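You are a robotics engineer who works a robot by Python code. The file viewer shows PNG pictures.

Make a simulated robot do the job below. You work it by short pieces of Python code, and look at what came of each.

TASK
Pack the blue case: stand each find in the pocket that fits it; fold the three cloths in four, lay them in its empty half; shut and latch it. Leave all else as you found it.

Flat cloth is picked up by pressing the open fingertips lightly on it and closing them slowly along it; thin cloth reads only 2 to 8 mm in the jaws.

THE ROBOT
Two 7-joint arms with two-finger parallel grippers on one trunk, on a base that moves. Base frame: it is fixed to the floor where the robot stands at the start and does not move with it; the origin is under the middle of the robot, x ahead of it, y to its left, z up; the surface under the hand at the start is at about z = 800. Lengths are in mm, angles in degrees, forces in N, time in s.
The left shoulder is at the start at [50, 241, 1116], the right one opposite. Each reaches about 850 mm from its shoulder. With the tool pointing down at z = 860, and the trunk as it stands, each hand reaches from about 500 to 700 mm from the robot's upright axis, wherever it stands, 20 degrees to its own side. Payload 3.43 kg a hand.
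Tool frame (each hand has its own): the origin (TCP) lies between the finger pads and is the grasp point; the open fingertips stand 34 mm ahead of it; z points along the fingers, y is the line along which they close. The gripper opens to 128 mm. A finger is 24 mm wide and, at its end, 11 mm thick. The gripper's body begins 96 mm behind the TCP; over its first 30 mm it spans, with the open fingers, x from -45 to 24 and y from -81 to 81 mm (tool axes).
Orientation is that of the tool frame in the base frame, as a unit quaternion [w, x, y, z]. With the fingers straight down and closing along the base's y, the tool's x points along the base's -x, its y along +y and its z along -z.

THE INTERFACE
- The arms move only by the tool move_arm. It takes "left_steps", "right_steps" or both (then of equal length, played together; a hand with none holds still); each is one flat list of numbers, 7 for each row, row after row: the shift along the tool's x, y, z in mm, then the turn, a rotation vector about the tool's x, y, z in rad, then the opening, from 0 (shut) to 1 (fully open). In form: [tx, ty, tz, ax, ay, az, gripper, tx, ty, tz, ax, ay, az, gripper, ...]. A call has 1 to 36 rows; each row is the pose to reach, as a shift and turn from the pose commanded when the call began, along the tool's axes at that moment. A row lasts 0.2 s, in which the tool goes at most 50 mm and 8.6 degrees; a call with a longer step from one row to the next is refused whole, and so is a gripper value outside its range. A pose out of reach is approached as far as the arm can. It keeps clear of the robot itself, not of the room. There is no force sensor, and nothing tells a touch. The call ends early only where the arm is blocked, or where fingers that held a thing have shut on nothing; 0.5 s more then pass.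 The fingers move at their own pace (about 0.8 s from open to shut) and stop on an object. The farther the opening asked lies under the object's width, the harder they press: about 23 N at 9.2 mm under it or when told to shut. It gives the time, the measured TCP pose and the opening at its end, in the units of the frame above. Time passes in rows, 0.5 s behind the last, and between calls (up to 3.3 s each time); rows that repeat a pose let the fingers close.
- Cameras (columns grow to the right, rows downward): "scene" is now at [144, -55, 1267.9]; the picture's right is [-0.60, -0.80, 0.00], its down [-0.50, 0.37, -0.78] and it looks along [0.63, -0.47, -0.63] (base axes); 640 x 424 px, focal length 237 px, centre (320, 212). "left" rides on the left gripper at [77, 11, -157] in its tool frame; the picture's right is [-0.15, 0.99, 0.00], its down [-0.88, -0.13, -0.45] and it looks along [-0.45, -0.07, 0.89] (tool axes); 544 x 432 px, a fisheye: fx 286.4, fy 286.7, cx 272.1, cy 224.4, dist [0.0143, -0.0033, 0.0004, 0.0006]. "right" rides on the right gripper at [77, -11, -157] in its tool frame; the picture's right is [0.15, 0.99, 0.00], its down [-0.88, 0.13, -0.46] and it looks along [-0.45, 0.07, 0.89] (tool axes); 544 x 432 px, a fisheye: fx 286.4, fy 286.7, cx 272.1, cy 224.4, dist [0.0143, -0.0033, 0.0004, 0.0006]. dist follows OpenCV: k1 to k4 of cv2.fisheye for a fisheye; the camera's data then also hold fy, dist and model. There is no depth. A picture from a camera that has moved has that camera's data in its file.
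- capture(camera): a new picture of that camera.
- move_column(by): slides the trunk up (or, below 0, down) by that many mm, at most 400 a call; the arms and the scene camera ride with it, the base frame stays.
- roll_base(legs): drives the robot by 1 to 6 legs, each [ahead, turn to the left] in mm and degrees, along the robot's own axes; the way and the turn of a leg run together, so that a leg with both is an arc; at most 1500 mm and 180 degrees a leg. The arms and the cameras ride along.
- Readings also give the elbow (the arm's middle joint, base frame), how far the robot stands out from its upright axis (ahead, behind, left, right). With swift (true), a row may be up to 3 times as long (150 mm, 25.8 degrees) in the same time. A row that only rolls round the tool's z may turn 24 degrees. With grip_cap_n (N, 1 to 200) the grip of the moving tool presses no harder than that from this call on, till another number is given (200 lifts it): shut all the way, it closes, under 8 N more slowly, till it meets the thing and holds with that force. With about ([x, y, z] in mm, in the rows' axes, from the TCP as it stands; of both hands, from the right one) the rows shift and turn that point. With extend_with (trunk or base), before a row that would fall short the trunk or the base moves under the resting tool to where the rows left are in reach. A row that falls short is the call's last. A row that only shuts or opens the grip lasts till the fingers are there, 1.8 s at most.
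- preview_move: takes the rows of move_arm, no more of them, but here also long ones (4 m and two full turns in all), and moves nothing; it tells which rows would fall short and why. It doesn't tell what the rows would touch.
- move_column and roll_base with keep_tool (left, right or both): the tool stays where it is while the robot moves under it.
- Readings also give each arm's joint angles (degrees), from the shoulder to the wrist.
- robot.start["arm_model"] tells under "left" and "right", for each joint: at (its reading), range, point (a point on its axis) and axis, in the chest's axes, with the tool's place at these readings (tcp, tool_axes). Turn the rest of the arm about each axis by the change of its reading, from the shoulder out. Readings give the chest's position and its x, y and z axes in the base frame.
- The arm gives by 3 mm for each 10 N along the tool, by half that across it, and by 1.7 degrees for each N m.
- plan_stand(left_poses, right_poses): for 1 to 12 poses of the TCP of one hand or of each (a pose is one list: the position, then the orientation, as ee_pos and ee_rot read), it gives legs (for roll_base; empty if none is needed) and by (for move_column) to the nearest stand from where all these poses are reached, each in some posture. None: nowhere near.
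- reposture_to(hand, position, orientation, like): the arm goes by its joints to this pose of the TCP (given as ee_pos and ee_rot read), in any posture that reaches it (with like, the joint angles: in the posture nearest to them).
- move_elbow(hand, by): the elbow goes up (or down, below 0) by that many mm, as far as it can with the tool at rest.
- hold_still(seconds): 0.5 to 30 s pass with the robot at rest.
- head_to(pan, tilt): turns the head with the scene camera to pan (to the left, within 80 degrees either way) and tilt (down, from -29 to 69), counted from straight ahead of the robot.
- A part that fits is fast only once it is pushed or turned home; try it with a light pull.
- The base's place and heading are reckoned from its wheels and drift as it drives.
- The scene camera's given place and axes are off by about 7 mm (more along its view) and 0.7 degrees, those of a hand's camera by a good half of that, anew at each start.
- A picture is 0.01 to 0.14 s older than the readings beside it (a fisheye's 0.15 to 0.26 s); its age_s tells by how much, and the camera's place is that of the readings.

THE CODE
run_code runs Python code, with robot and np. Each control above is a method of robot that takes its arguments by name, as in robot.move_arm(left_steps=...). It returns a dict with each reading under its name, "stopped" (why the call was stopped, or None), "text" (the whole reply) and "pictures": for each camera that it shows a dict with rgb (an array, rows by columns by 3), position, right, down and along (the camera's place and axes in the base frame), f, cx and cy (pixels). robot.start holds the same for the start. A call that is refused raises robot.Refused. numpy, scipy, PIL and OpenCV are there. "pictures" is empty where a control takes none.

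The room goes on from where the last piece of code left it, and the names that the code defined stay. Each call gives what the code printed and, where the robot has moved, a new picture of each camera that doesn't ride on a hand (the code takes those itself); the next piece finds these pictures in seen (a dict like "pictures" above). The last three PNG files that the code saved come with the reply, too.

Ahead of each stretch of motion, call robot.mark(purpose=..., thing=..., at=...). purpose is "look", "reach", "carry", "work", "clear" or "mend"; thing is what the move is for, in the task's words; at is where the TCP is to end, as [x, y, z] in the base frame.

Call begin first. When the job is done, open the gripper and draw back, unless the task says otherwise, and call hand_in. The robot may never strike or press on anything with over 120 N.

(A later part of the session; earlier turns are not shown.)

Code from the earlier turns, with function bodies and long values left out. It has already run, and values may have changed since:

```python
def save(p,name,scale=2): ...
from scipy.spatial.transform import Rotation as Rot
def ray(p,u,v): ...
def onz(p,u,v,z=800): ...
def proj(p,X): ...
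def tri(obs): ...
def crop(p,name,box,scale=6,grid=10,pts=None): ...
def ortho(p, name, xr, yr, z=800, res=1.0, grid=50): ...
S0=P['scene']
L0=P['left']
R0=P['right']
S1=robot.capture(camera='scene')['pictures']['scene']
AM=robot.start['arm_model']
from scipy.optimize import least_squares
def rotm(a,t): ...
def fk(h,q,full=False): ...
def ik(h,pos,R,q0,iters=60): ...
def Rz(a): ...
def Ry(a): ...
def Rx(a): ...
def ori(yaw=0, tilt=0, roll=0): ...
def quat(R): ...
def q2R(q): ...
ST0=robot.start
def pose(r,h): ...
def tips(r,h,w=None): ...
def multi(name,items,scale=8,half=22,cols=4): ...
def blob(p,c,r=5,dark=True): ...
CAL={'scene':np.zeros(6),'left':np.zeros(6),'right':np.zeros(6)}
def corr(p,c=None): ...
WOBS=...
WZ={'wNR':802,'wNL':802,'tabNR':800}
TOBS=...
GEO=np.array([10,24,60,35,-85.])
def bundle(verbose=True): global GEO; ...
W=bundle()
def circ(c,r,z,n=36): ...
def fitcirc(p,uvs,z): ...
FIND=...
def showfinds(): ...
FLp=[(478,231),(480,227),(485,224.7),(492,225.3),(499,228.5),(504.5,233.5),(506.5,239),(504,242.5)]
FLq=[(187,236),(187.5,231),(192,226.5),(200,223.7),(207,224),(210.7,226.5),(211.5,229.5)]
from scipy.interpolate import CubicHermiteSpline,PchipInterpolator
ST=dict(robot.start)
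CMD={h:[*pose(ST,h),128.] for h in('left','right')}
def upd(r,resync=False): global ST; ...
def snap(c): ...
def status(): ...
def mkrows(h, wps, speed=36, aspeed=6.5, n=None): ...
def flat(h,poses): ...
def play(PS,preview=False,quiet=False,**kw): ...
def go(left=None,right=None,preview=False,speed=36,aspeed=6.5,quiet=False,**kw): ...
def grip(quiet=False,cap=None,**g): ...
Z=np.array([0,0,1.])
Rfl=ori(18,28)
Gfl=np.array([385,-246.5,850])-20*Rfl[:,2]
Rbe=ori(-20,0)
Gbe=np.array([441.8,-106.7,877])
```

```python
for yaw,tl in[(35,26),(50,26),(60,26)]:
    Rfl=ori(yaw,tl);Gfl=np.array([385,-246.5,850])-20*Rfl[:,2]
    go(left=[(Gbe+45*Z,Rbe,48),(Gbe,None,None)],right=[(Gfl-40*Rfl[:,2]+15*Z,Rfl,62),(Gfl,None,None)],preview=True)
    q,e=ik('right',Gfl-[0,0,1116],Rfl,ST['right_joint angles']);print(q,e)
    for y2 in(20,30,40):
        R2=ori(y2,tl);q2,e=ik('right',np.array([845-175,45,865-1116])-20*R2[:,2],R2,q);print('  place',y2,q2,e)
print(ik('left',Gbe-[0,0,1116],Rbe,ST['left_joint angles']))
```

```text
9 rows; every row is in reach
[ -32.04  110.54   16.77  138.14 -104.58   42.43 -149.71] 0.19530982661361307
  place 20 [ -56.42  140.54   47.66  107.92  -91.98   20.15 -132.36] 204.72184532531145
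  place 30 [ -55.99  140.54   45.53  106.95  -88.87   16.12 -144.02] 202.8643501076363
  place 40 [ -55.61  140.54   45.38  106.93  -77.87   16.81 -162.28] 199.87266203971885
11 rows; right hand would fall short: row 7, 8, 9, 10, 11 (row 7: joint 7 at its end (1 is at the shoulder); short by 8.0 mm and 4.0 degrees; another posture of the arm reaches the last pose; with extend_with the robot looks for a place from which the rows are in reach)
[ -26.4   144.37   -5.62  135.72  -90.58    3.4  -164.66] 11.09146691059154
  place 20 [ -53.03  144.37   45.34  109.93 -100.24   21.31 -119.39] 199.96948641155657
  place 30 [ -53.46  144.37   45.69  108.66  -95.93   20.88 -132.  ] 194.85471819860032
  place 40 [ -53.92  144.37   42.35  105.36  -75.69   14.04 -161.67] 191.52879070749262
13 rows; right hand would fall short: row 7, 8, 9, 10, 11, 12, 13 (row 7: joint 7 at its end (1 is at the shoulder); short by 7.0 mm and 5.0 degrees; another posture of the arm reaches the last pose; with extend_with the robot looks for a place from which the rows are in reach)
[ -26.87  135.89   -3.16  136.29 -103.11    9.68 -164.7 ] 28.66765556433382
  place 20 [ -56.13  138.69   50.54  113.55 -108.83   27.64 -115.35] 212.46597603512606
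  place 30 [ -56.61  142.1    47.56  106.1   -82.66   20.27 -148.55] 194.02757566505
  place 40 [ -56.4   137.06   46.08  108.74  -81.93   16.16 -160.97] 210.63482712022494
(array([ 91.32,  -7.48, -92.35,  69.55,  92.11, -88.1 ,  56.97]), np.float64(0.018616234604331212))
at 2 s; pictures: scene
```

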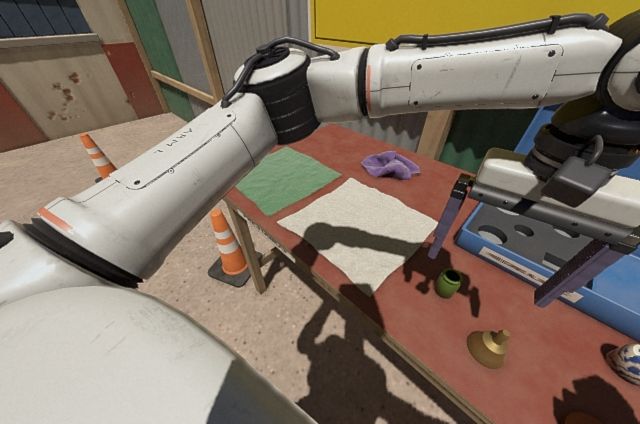

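```python
rng=np.random.default_rng(0)
def margin(h,q):
    rg=np.array(AM[h]['range']);return np.minimum(q-rg[:,0],rg[:,1]-q)
def sols(h,pos,R,n=40):
    rg=np.array(AM[h]['range']);out=[]
    for i in range(n):
        q,e=ik(h,pos,R,rg[:,0]+rng.uniform(.1,.9,7)*(rg[:,1]-rg[:,0]),80)
        if e<1: out.append((margin(h,q).min(),q,fk(h,q,True)[2][3]))
    out.sort(key=lambda t:-t[0]);return out
C0=np.array([0,0,1116.])
for nm,pos,R in[('flask',Gfl-C0,ori(35,26)),('BL',np.array([662,41,883])-C0,ori(25,26)),('BR',np.array([668,-78,880])-C0,ori(15,24)),('rect',np.array([540,-78,880])-C0,ori(0,0))]:
    print(nm)
    for m,q,el in sols('right',pos,R)[:9]: print('  %.0f'%m,np.round(q),np.round(el))
```

```text
flask
  7 [-25. 136.  -0. 137.  73. -17.  43.] [ 163. -457.  192.]
  7 [ 103.   82. -112.  137.   74.  -58.   24.] [ 110. -546.    6.]
  7 [ 20.  73. -22. 137.  70. -75.  18.] [ 100. -536.  -84.]
  7 [  9.  49.  -2. 137.  62. -98.   7.] [ 101. -475. -198.]
  7 [   9.   38.    3.  137.   56. -108.    1.] [ 108. -432. -238.]
  6 [  12.   65.  -12.  137. -113.   84. -166.] [  98. -520. -129.]
  5 [ 130.   79. -142.  137.   75.  -53.   26.] [ 115. -543.   35.]
  5 [ -26.  142.   -3.  137. -115.   11. -127.] [ 173. -433.  211.]
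  5 [  11.   62.   -9.  137. -114.   87. -167.] [  98. -513. -143.]
BL
  23 [ 88.  -0. -91.  49.  78. -65.  28.] [ 360. -219.  -10.]
  22 [ 90.  -1. -96.  49.  82. -62.  28.] [ 360. -218.    0.]
  22 [ 91.  -1. -98.  49.  84. -61.  28.] [ 360. -218.    5.]
  22 [  93.   -1. -102.   50.   88.  -60.   28.] [ 359. -217.   13.]
  20 [  97.   -2. -110.   50.  -84.   56. -152.] [ 358. -212.   29.]
  20 [  91.   -1.  -96.   49.  -97.   62. -152.] [ 360. -218.    1.]
  19 [ 75.  -4. -60.  49.  49. -77.  21.] [ 350. -203.  -72.]
  19 [ 102.   -4. -122.   49.  110.  -50.   27.] [ 354. -200.   52.]
  18 [ 102.   -5. -124.   50.  112.  -49.   26.] [ 353. -198.   55.]
BR
  38 [ 91.  15. -97.  62.  81. -65.  35.] [ 354. -305.    5.]
  38 [ 92.  15. -99.  62.  82. -64.  35.] [ 354. -304.   10.]
  37 [ 78.  14. -72.  62.  61. -77.  30.] [ 350. -299.  -56.]
  33 [ 100.   13. -114.   62.   95.  -56.   35.] [ 353. -294.   45.]
  28 [ 67.   8. -48.  62.  40. -87.  22.] [ 340. -269. -107.]
  28 [ 67.   8. -47.  62.  40. -87.  22.] [ 340. -268. -109.]
  27 [ 67.   7. -46.  62.  39. -88.  21.] [ 339. -266. -110.]
  27 [  91.   16.  -96.   62. -100.   65. -145.] [ 354. -305.    3.]
  26 [ 65.   6. -43.  62.  36. -89.  20.] [ 337. -259. -117.]
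rect
  31 [ 96.  17. -99.  72.  98. -84.  55.] [ 352. -311.   27.]
  30 [ 95.  17. -99.  72.  97. -85.  55.] [ 352. -311.   25.]
  29 [ 107.   13. -118.   72.  -66.   73. -128.] [ 346. -294.   78.]
  28 [ 107.   13. -119.   72.  -65.   73. -129.] [ 345. -292.   82.]
  26 [ 91.  17. -92.  72.  92. -89.  55.] [ 352. -313.    7.]
  22 [ 110.   11. -125.   72.  120.  -69.   50.] [ 342. -283.   96.]
  21 [  86.   17.  -84.   72.  -95.   94. -125.] [ 352. -312.  -18.]
  19 [  84.   17.  -81.   72.  -98.   96. -125.] [ 352. -311.  -27.]
  18 [ 112.    9. -129.   72.  -56.   67. -132.] [ 340. -276.  106.]
at 2 s; pictures: none, as the robot has not moved
```

```python
Rfl=ori(35,26);Gfl=np.array([385,-246.5,850])-20*Rfl[:,2]
Hfl=Gfl+85*Z-15*Rfl[:,2]
q0=np.array(ST['right_joint angles'])
for like in([103,82,-112,137,74,-58,24],[60,80,-65,137,72,-66,22],[20,73,-22,137,70,-75,18]):
    q1,e=ik('right',Hfl-C0,Rfl,like);print(q1,e)
    for s in np.linspace(0,1,7):
        p,R,pts,_=fk('right',q0+s*(q1-q0),True);print('   ',p+C0,R[:,2],pts[3]+C0)
print(Hfl)
```

```text
[ 115.82   83.37 -101.52  137.9    93.48  -72.84   20.83] 0.010267799073240982
    [ 304.68 -317.21  985.01] [ 0. -0. -1.] [  82.11 -516.22 1256.65]
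    [ 320.36 -205.46 1038.3 ] [ 0.15  0.64 -0.75] [  41.16 -531.08 1227.08]
    [ 377.33 -172.54 1149.83] [ 0.44  0.87 -0.22] [  22.22 -542.03 1187.92]
    [ 445.19 -221.71 1211.54] [0.73 0.67 0.1 ] [  25.75 -548.82 1151.01]
    [ 492.51 -268.71 1166.97] [ 0.91  0.41 -0.04] [  46.62 -551.55 1126.7 ]
    [ 475.21 -265.66 1057.81] [ 0.81  0.32 -0.49] [  75.53 -550.65 1121.46]
    [ 372.43 -255.31  966.45] [ 0.36  0.25 -0.9 ] [ 101.48 -546.78 1136.45]
[ 71.59  82.17 -55.24 137.9   91.46 -78.53  21.08] 0.010269850208442236
    [ 304.68 -317.21  985.01] [ 0. -0. -1.] [  82.11 -516.22 1256.65]
    [ 322.02 -192.52 1038.5 ] [ 0.13  0.64 -0.75] [  55.18 -530.51 1228.77]
    [ 379.16 -153.   1151.03] [ 0.41  0.88 -0.23] [  41.63 -541.21 1195.82]
    [ 450.4  -204.71 1215.29] [0.73 0.68 0.09] [  42.1  -548.11 1162.8 ]
    [ 497.63 -267.69 1171.84] [ 0.92  0.38 -0.05] [  55.49 -551.15 1134.6 ]
    [ 477.33 -276.84 1059.64] [ 0.82  0.27 -0.51] [  79.14 -550.38 1115.43]
    [ 372.43 -255.3   966.45] [ 0.36  0.25 -0.9 ] [ 109.12 -545.98 1108.32]
[ 38.06  71.26 -16.86 137.9   86.89 -91.83  20.88] 0.011270800566800132
    [ 304.68 -317.21  985.01] [ 0. -0. -1.] [  82.11 -516.22 1256.65]
    [ 329.15 -177.76 1045.27] [ 0.15  0.68 -0.72] [  66.02 -533.18 1220.57]
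    [ 388.12 -139.66 1169.65] [ 0.43  0.89 -0.15] [  59.6  -544.66 1181.3 ]
    [ 461.28 -202.95 1235.49] [0.75 0.64 0.17] [  63.35 -550.42 1141.5 ]
    [ 507.9  -275.13 1182.34] [ 0.95  0.31 -0.02] [  77.04 -550.34 1103.88]
    [ 482.01 -283.46 1060.53] [ 0.83  0.22 -0.51] [  99.73 -544.43 1070.99]
    [ 372.43 -255.31  966.45] [ 0.36  0.25 -0.9 ] [ 129.86 -532.81 1045.05]
[ 372.43 -255.3   966.46]
at 2 s; pictures: none, as the robot has not moved
```

```python
robot.mark(purpose='reach',thing='terracotta flask (find)',at=[float(x) for x in Gfl])
try:
    r=robot.reposture_to(hand='right',position=[float(x) for x in Hfl],orientation=quat(Rfl),like=[105,82,-95,137,92,-74,21]);upd(r,True);print(r['text'])
    CMD['right'][0],CMD['right'][1]=Hfl.copy(),Rfl.copy()
    r=robot.head_to(pan=-15,tilt=48);upd(r)
    status()
    R1=snap('right');S2=snap('scene');save(R1,'a.png');save(S2,'b.png',2.5)
except robot.Refused as e: print('refused',e)
```

```text
t: 6.8
left_ee_pos: [440.1, -28.9, 1004.9]
left_ee_rot: [0.001, -0.001, 1.0, 0.0]
left_width: 128.0
left_joint angles: [103.7, 6.0, -84.8, 80.8, 102.4, -98.6, 76.4]
left_elbow: [351.0, 254.0, 1192.0]
right_ee_pos: [372.2, -255.2, 966.5]
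right_ee_rot: [0.213, -0.294, 0.929, 0.068]
right_width: 128.0
right_joint angles: [101.1, 83.5, -86.3, 137.9, 92.9, -74.5, 20.8]
right_elbow: [103.0, -547.0, 1128.0]
trunk travel left (down, up): [-287.0, 114.0]
robot x, y, heading: [2.2, 2.8, 0.0]
stands out: [480.0, 280.0, 310.0, 610.0]
chest position: [0.0, 0.1, 1116.6]
chest axes: [[1.0, 0.0, 0.0], [0.0, 1.0, -0.0001], [0.0, 0.0001, 1.0]]
head pan, tilt: [34.9, 42.0]
left [ 440.1  -28.9 1004.9] err [0. 0. 0.] ang 0.0 w 128.0 q [103.7, 6.1, -84.8, 80.8, 102.4, -98.6, 76.4] elb [351.0, 254.0, 1192.0]
right [ 372.7 -255.3  966.5] err [0.27 0.   0.04] ang 0.2 w 128.0 q [101.0, 83.5, -86.3, 137.8, 92.9, -74.5, 20.6] elb [104.0, -547.0, 1128.0]
t 8.4 base [2.2, 2.8, 0.0] chest [0.0, -0.0, 1116.5] stopped None
at 8 s; pictures: scene, a.png, b.png
```

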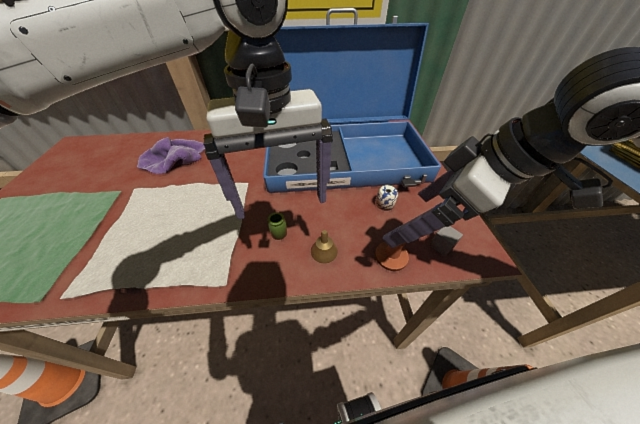

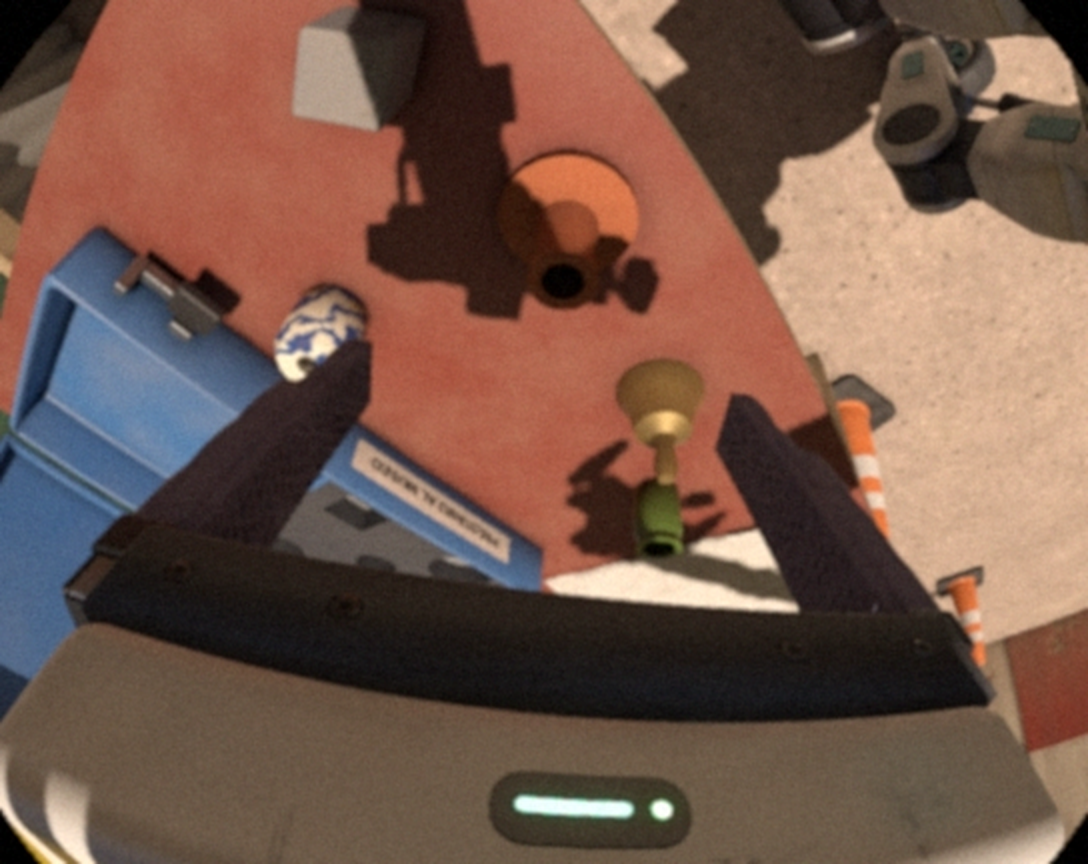

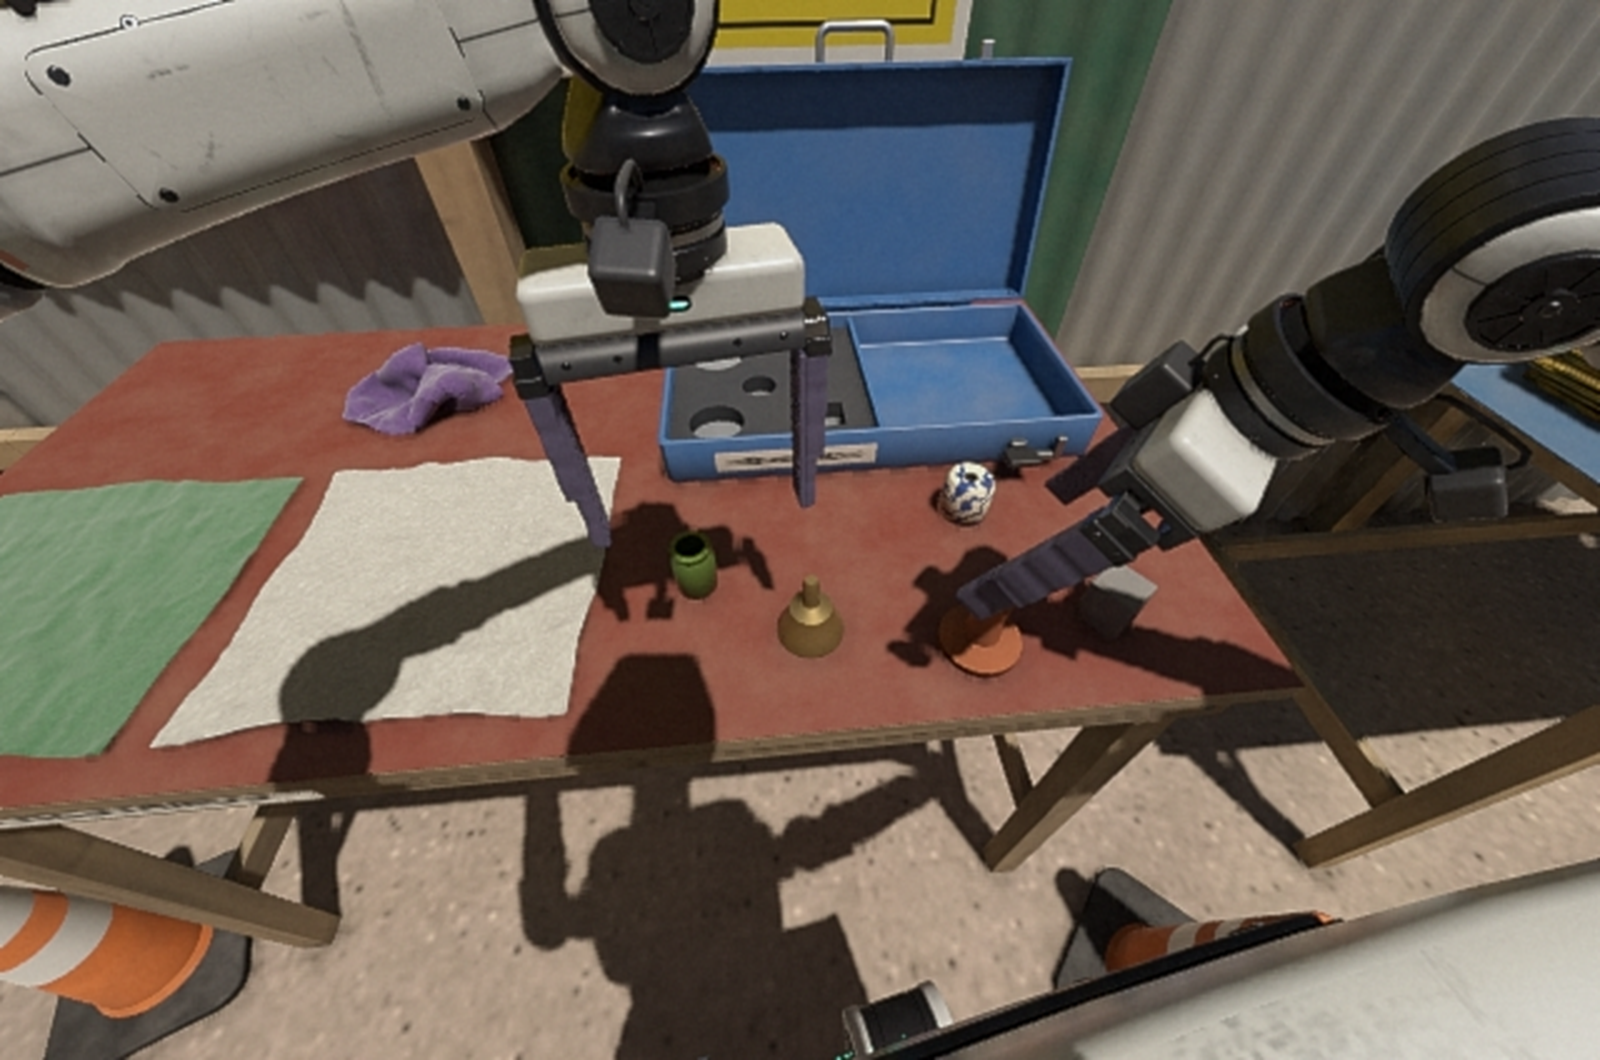

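```python
it=[]
for n in ['jar','bell','flask','vase','caseFRin','wNR','wNL','tabNR']:
    for p in(R1,S2):
        uv=proj(corr(p),W[n])
        if 0<uv[0]<p['rgb'].shape[1] and 0<uv[1]<424: it.append((p,uv,[uv]))
multi('m.png',it,scale=10,half=15,cols=5)
multi('m2.png',[(R1,(180,38),None),(S2,(446,240),None),(R0,(218,212),None),(L0,(42,160),None)],scale=8,half=40,cols=2)
crop(R1,'c1.png',(10,100,140,200),scale=8)
```

```text
at 8 s; pictures: m.png, m2.png, c1.png
```

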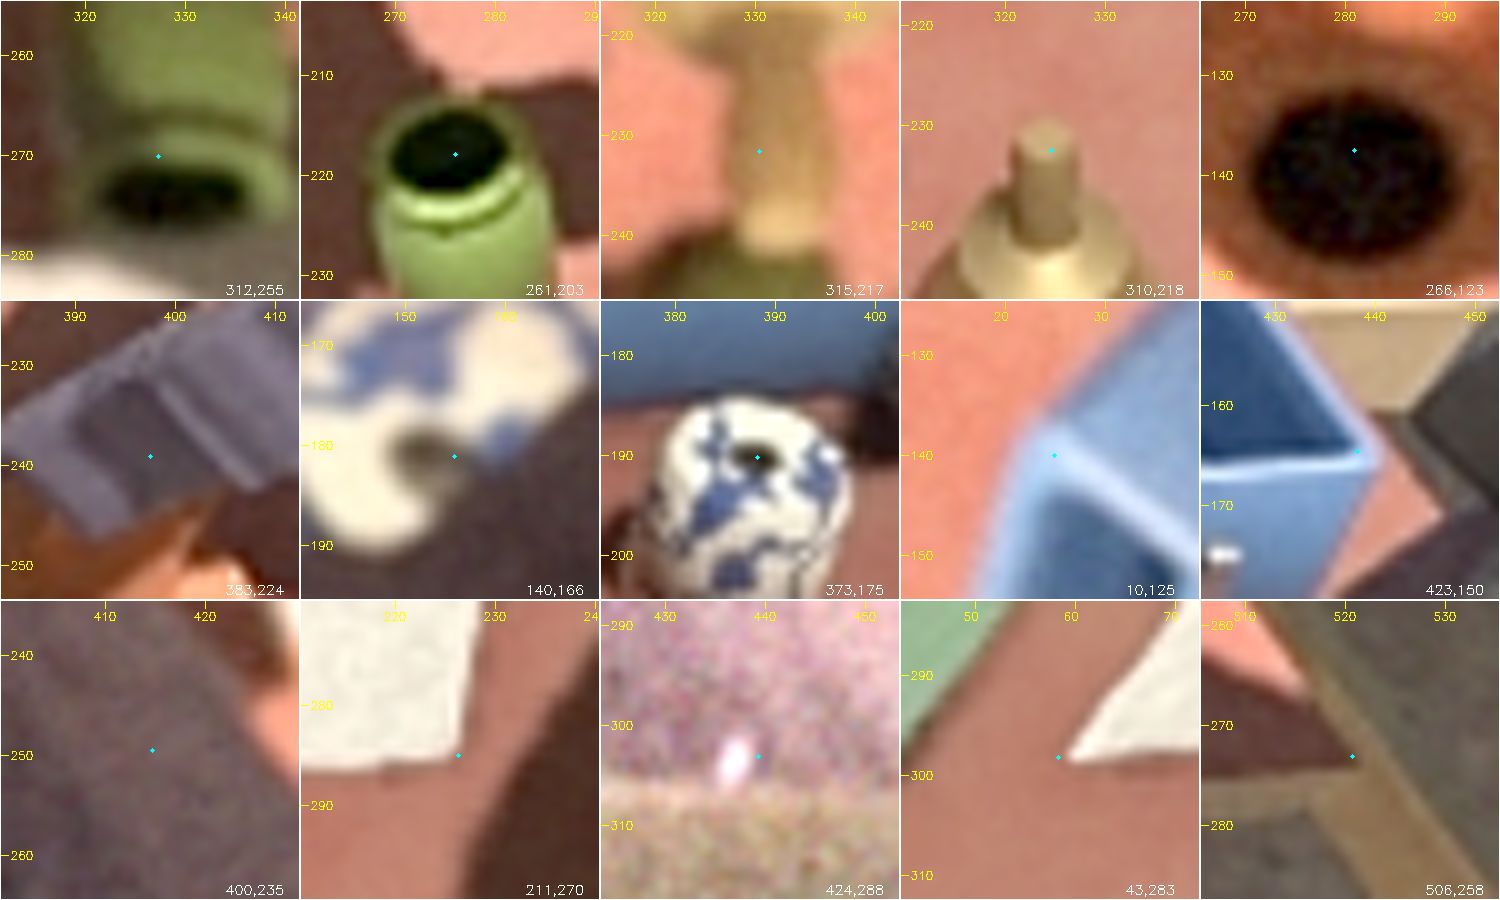

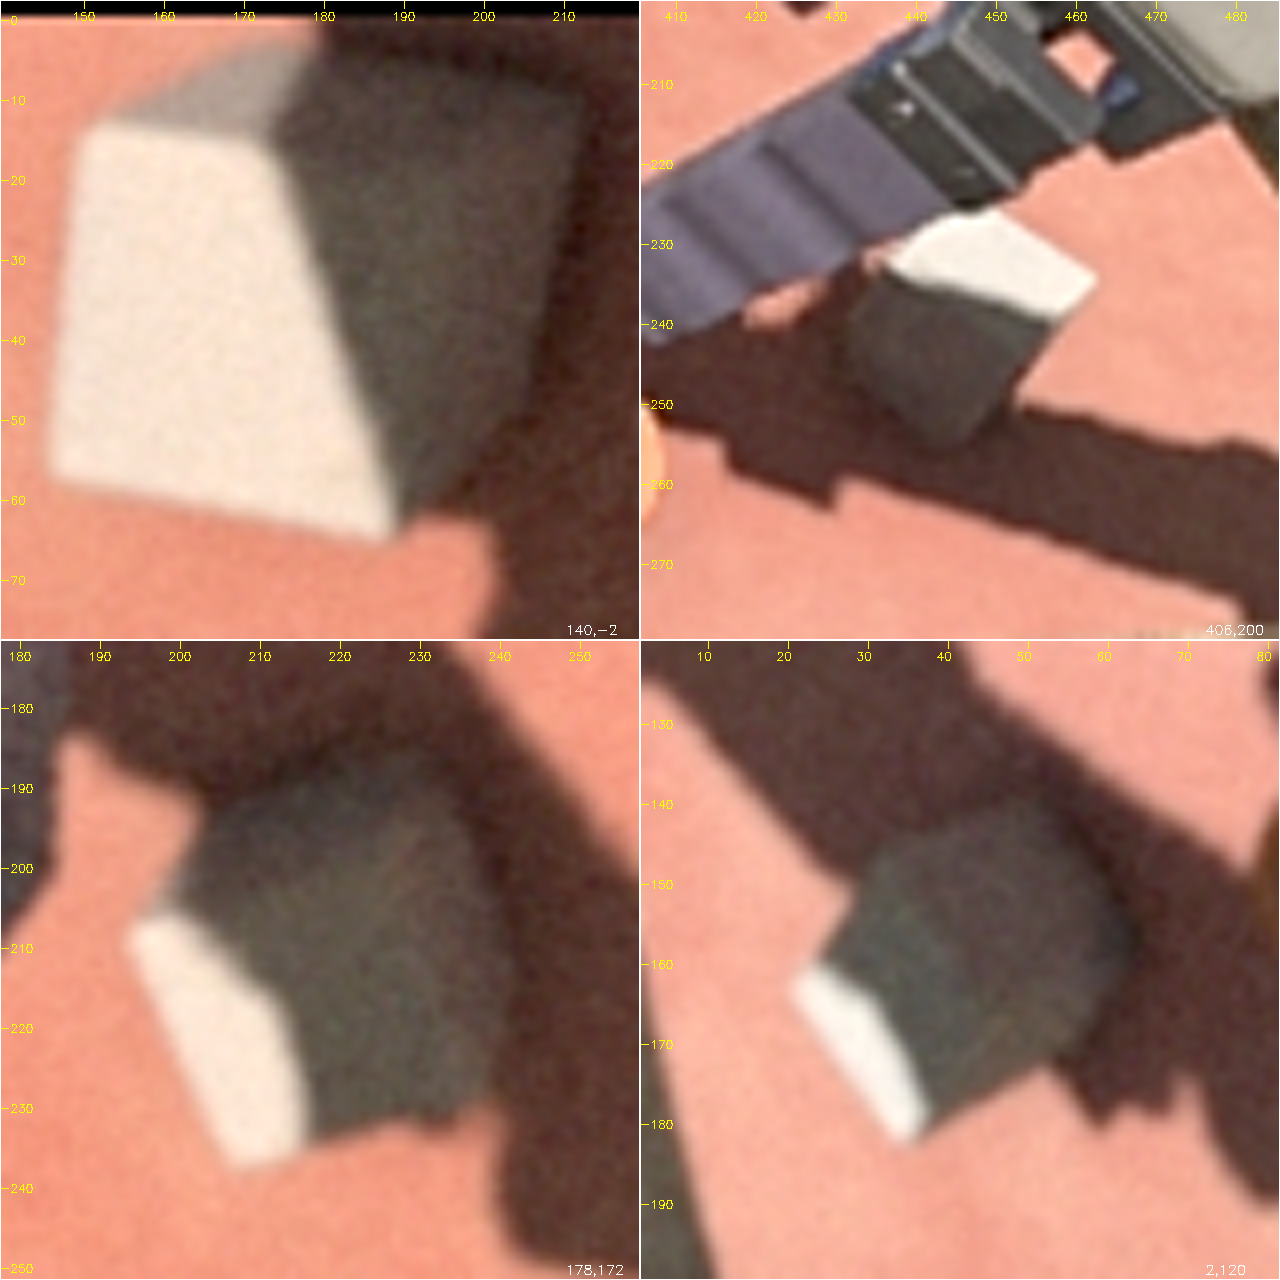

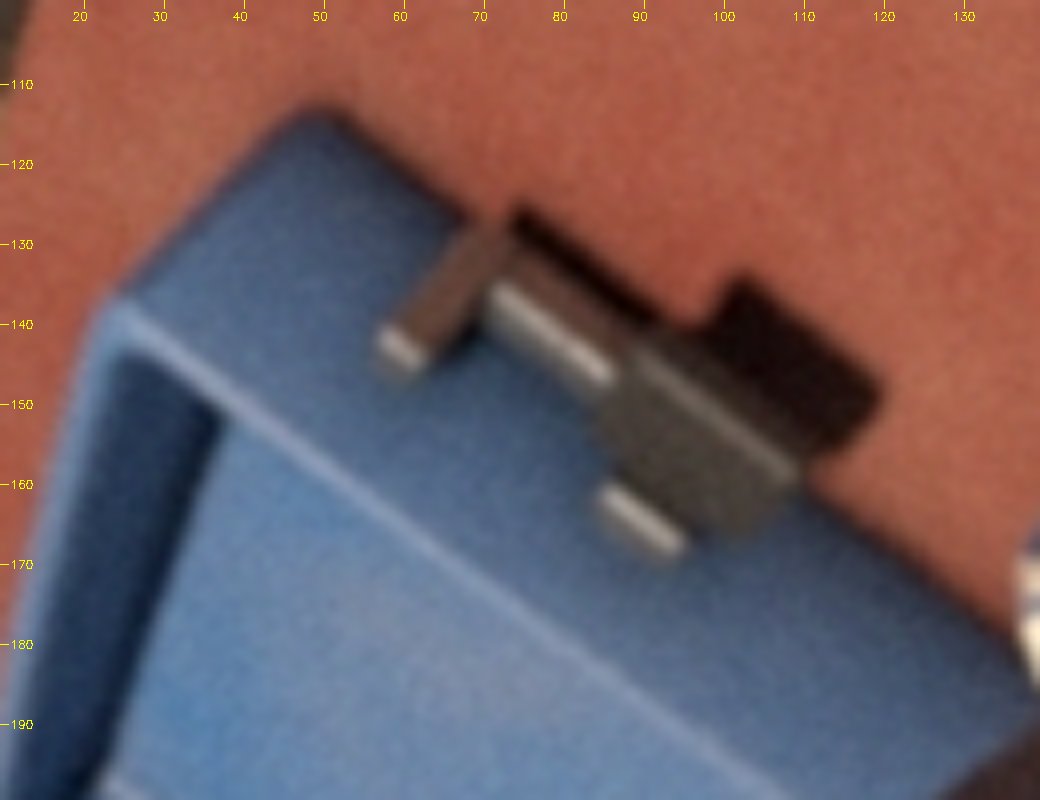

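```python
WOBS['jar']+=[(R1,329,274),(S2,275.5,217.7)]
WOBS['bell']+=[(R1,332.5,239.3),(S2,324,231.5)]
WOBS['flask']+=[(R1,280.8,140)]
WOBS['vase']+=[(S2,387.9,190.2)]
WOBS['caseFRin']+=[(R1,24.8,142.8),(S2,438.4,165)]
WOBS['wNR']+=[(S2,226.6,285.5)];WOBS['wNL']+=[(S2,59.2,298.7)];WOBS['tabNR']+=[(S2,521.7,273.8)]
WOBS['stA']=[(R1,149.3,13.2),(R0,193.3,208),(L0,20.3,163),(S2,462.5,234.5)]
WOBS['stB']=[(R1,145.3,57.5),(R0,207,237.8),(L0,35.5,182.8)]
WOBS['stC']=[(R1,189.5,65.5),(S2,435.3,231.3)]
WOBS['hooktip']=[(R1,59.6,143.2),(S0,336.3,205),(S2,424.8,174.8),(L0,57.5,276.8)]
W=bundle()
showfinds()
```

```text
{'scene': array([-0.53, -4.53, -8.19,  0.3 , -0.22,  0.08]), 'left': array([-2.78,  1.55, -3.91, -0.18,  0.28, -0.54]), 'right': array([-1.22,  2.59,  5.41,  0.39, -0.3 , -0.14])} [  11.06   22.8    53.25   29.19 -103.91]
{'wNR': array([408.04, 111.7 , 802.71]), 'wNL': array([465.53, 433.31, 802.29]), 'tabNR': array([ 274.31, -497.97,  798.09]), 'caseFRin': array([ 594.02, -482.29,  858.43]), 'jar': array([515.85, -12.57, 857.74]), 'bell': array([ 438.73, -104.4 ,  872.5 ]), 'flask': array([ 384.49, -245.95,  866.48]), 'vase': array([ 539.14, -303.  ,  851.67]), 'stA': array([ 371.43, -400.6 ,  847.01]), 'stB': array([ 408.76, -383.29,  845.61]), 'stC': array([ 391.13, -346.13,  847.23]), 'hooktip': array([ 580.62, -438.16,  841.3 ])}
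rms 0.7892695489977344
[ 1.  -1.1 -1.4  1.   0.5  0.1  0.1  0.4 -0.4 -0.4 -0.4 -0.1  0.2  0.3 -0.5 -0.3  0.1 -0.6  0.3 -1.  -0.6 -0.2 -0.8  0.8 -0.2  0.9  0.4 -0.5 -0.2 -0.8 -1.5
  0.9  1.3 -1.1 -0.2 -0.3 -0.  -0.6  0.5 -0.2  2.7 -2.   0.7 -0.1  1.1 -1.6 -0.1 -0.3 -0.2  0.  -0.   1.6 -0.  -0.4  0.3 -0.8 -0.4  0.5 -0.1  0.2  0.3  0.1
  0.2 -1.1  0.4  1.5  0.4 -0.1  0.4 -0.5  0.4 -1.1  0.3  1.2 -0.2  0.5 -0.3  0.5  0.4  1.7 -0.1  0.2  0.1  0.3  0.3  0.   0.3 -0.1  1.3  0.2  1.4  0.2 -0.6
 -0.2 -1.3  1.1  1.2  0.5 -0.5  0.1 -0.9 -0.6 -0.7 -0.   0.5  2.1  0.7 -1.1 -0.6 -2.2 -0.5 -0.2 -0.1  0.1 -0.2  0.9 -1.2  0.9 -0.   1.7  0.3 -1.9 -0.5 -0.1
  0.1  0.2 -0.2  0.3  0.2 -0.4 -0.2  1.5 -0.4  0.6  0.  -0.7 -0.5 -1.5 -0.5 -0.5 -0.3 -0.4  0.  -0.1  0.2  0.4 -0.2  0.4 -0.   0.3 -0.3  0.5  0.2  0.3  0.2
  0.1 -0.5 -0.1 -1.1 -1.4  0.7 -0.5  0.2 -1.1  0.6 -1.3 -0.6  0.9 -1.8 -0.5  1.   1.8  1.3 -1.  -0.5]
at 8 s; pictures: m.png, m2.png
```

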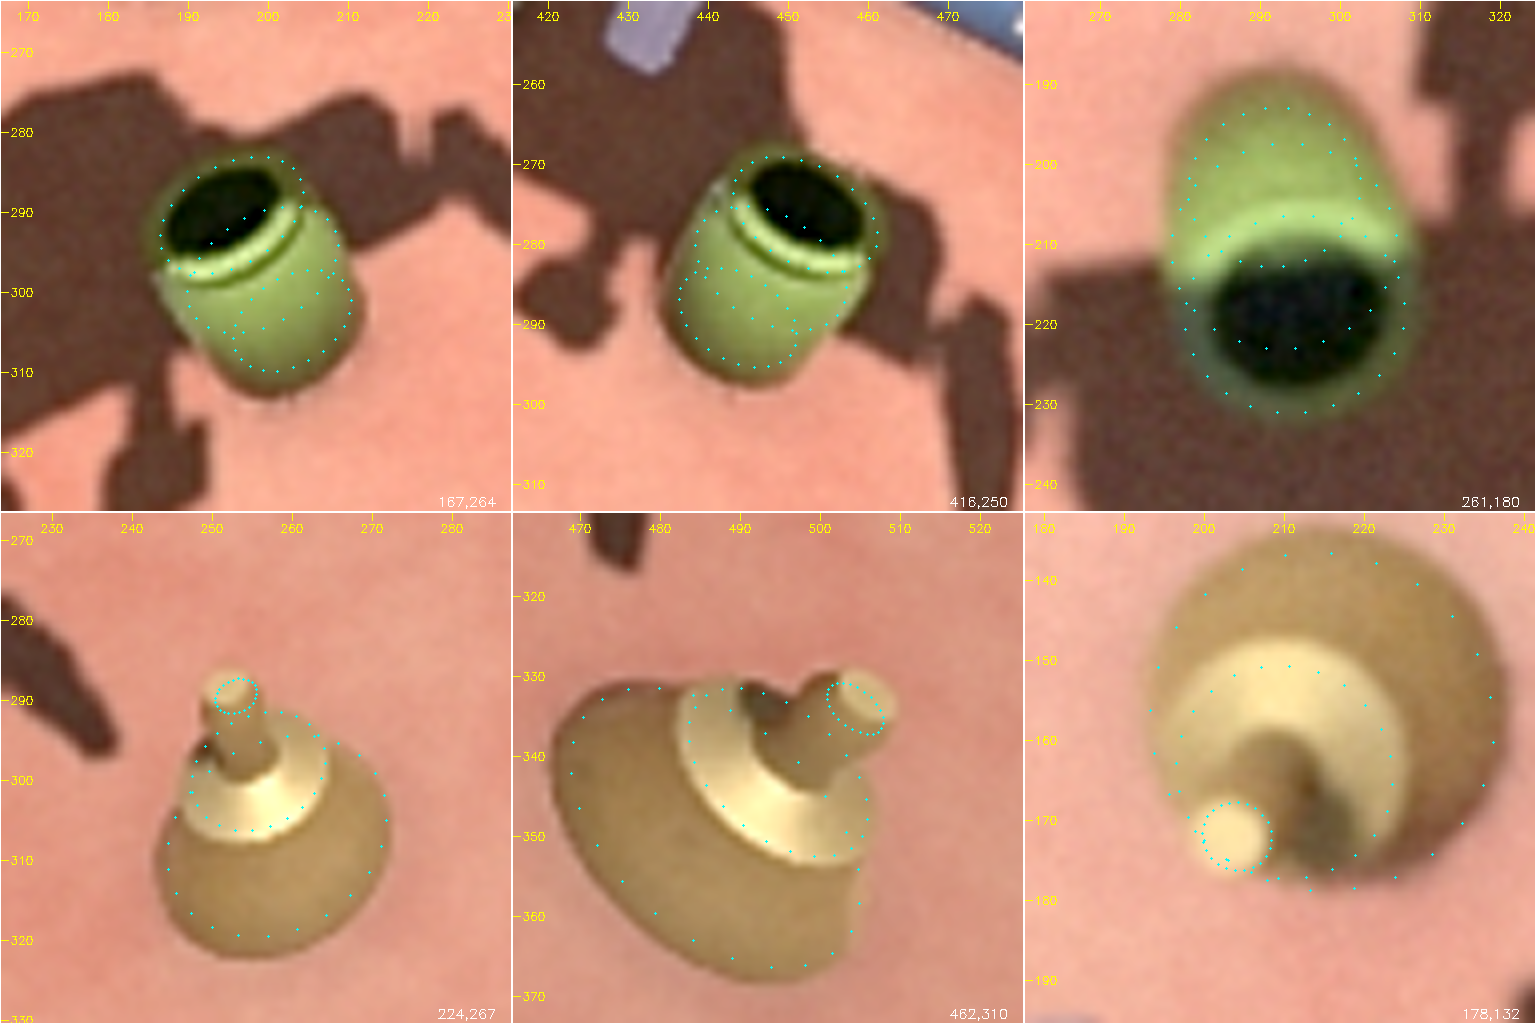

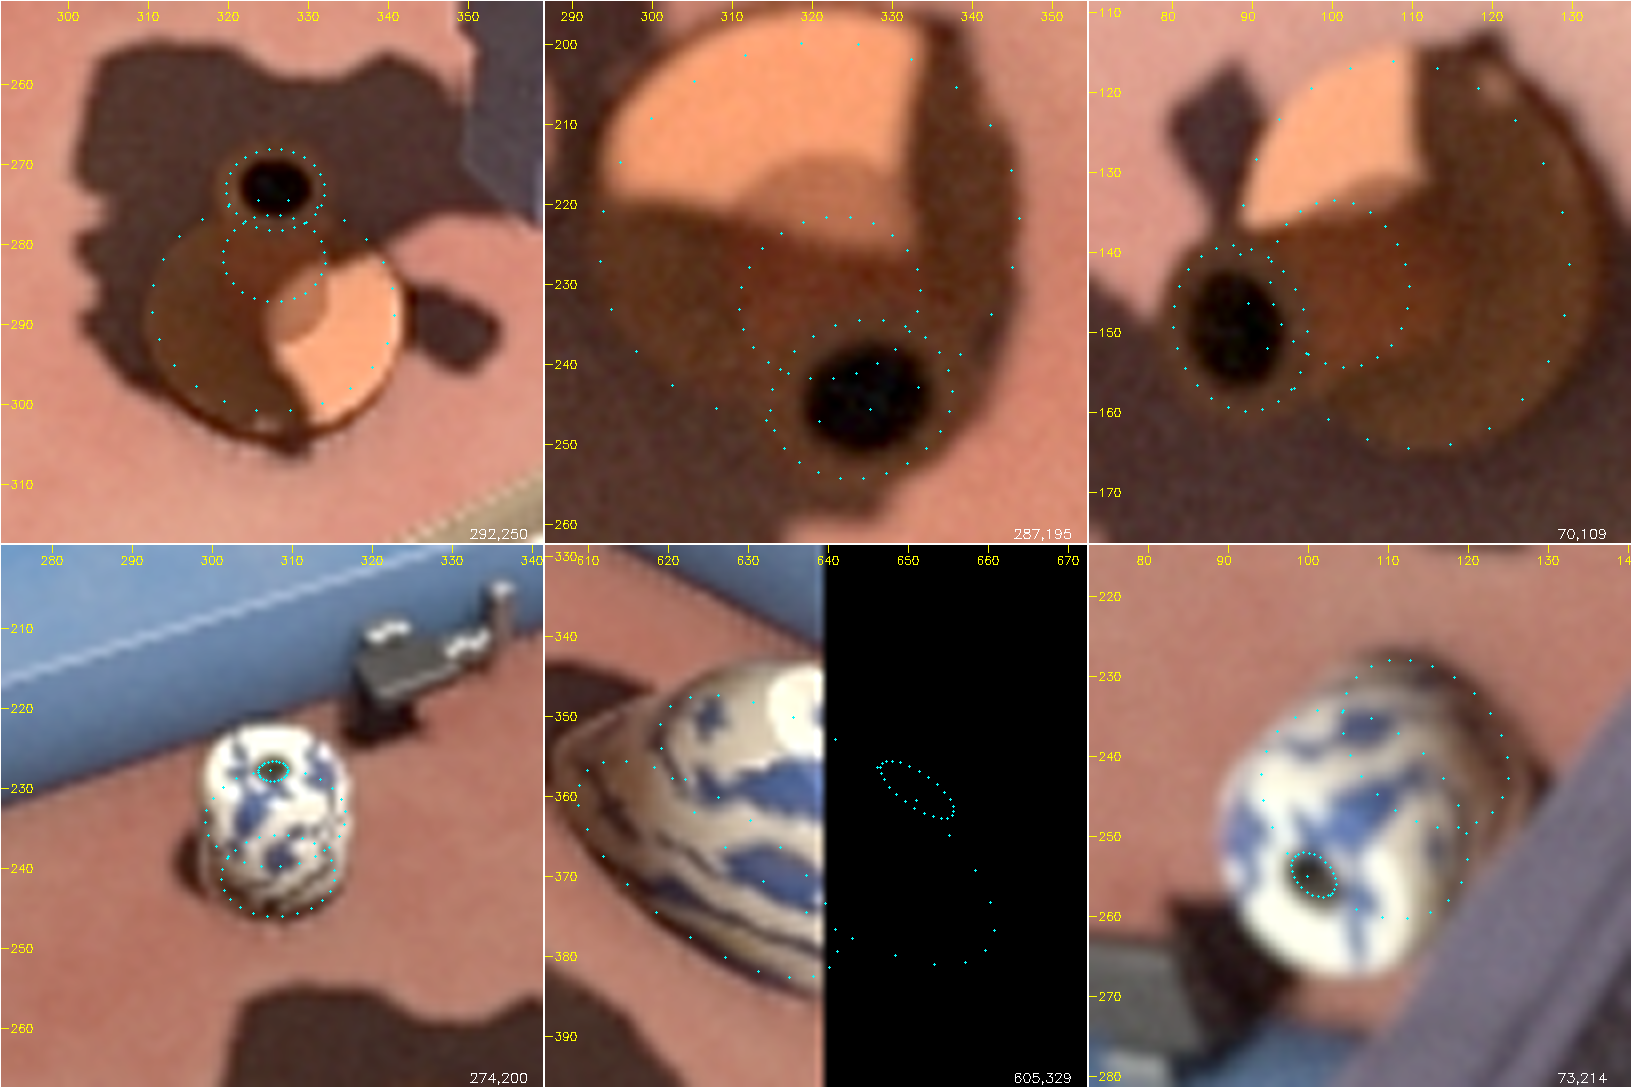

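```python
Gfl=np.array([384.5,-246,850])-20*Rfl[:,2]
Rbe=ori(-20,0);Gbe=np.array([438.7,-104.4,882])
robot.mark(purpose='reach',thing='flask and brass bell (finds)',at=[float(x) for x in Gfl])
go(left=[(Gbe+45*Z,Rbe,46)],right=[(Gfl+35*Z-8*Rfl[:,2],Rfl,64),(Gfl,None,60,18)])
L1=snap('left');R2=snap('right')
save(L1,'a.png');save(R2,'b.png')
it=[]
for n in ['jar','bell','flask','vase','caseFRin','wNR','stA','stB','stC','hooktip']:
    for p in(L1,R2):
        uv=proj(corr(p),W[n])
        if 0<uv[0]<p['rgb'].shape[1] and 0<uv[1]<300: it.append((p,uv,[uv]));print(n,p['cam'],uv)
multi('m.png',it,scale=8,half=20,cols=5)
```

```text
left [ 438.7 -104.5  926.4] err [ 0.  -0.1 -0.6] ang 0.2 w 46.0 q [95.8, -7.1, -88.7, 70.2, 95.0, -92.5, 57.2] elb [354.0, 183.0, 1148.0]
right [ 377.1 -250.6  867.5] err [-0.22  0.43 -0.48] ang 0.2 w 60.4 q [86.5, 82.6, -95.3, 138.2, 72.9, -60.5, 23.8] elb [109.0, -546.0, 1111.0]
t 9.7 base [2.2, 2.8, 0.0] chest [0.0, 0.1, 1116.5] stopped None
jar left [398.31 210.36]
bell left [273.91 188.89]
flask left [112.76 209.18]
flask right [272.87 224.9 ]
vase right [122.75 251.56]
wNR left [441.66  57.08]
wNR right [426.43 299.23]
stA left [ 42.75 249.08]
stA right [71.34 47.31]
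stB left [ 67.31 266.11]
stB right [ 78.83 109.41]
stC left [ 72.44 244.92]
stC right [136.83 121.98]
hooktip right [ 12.6  199.39]
at 10 s; pictures: scene, a.png, b.png, m.png
```

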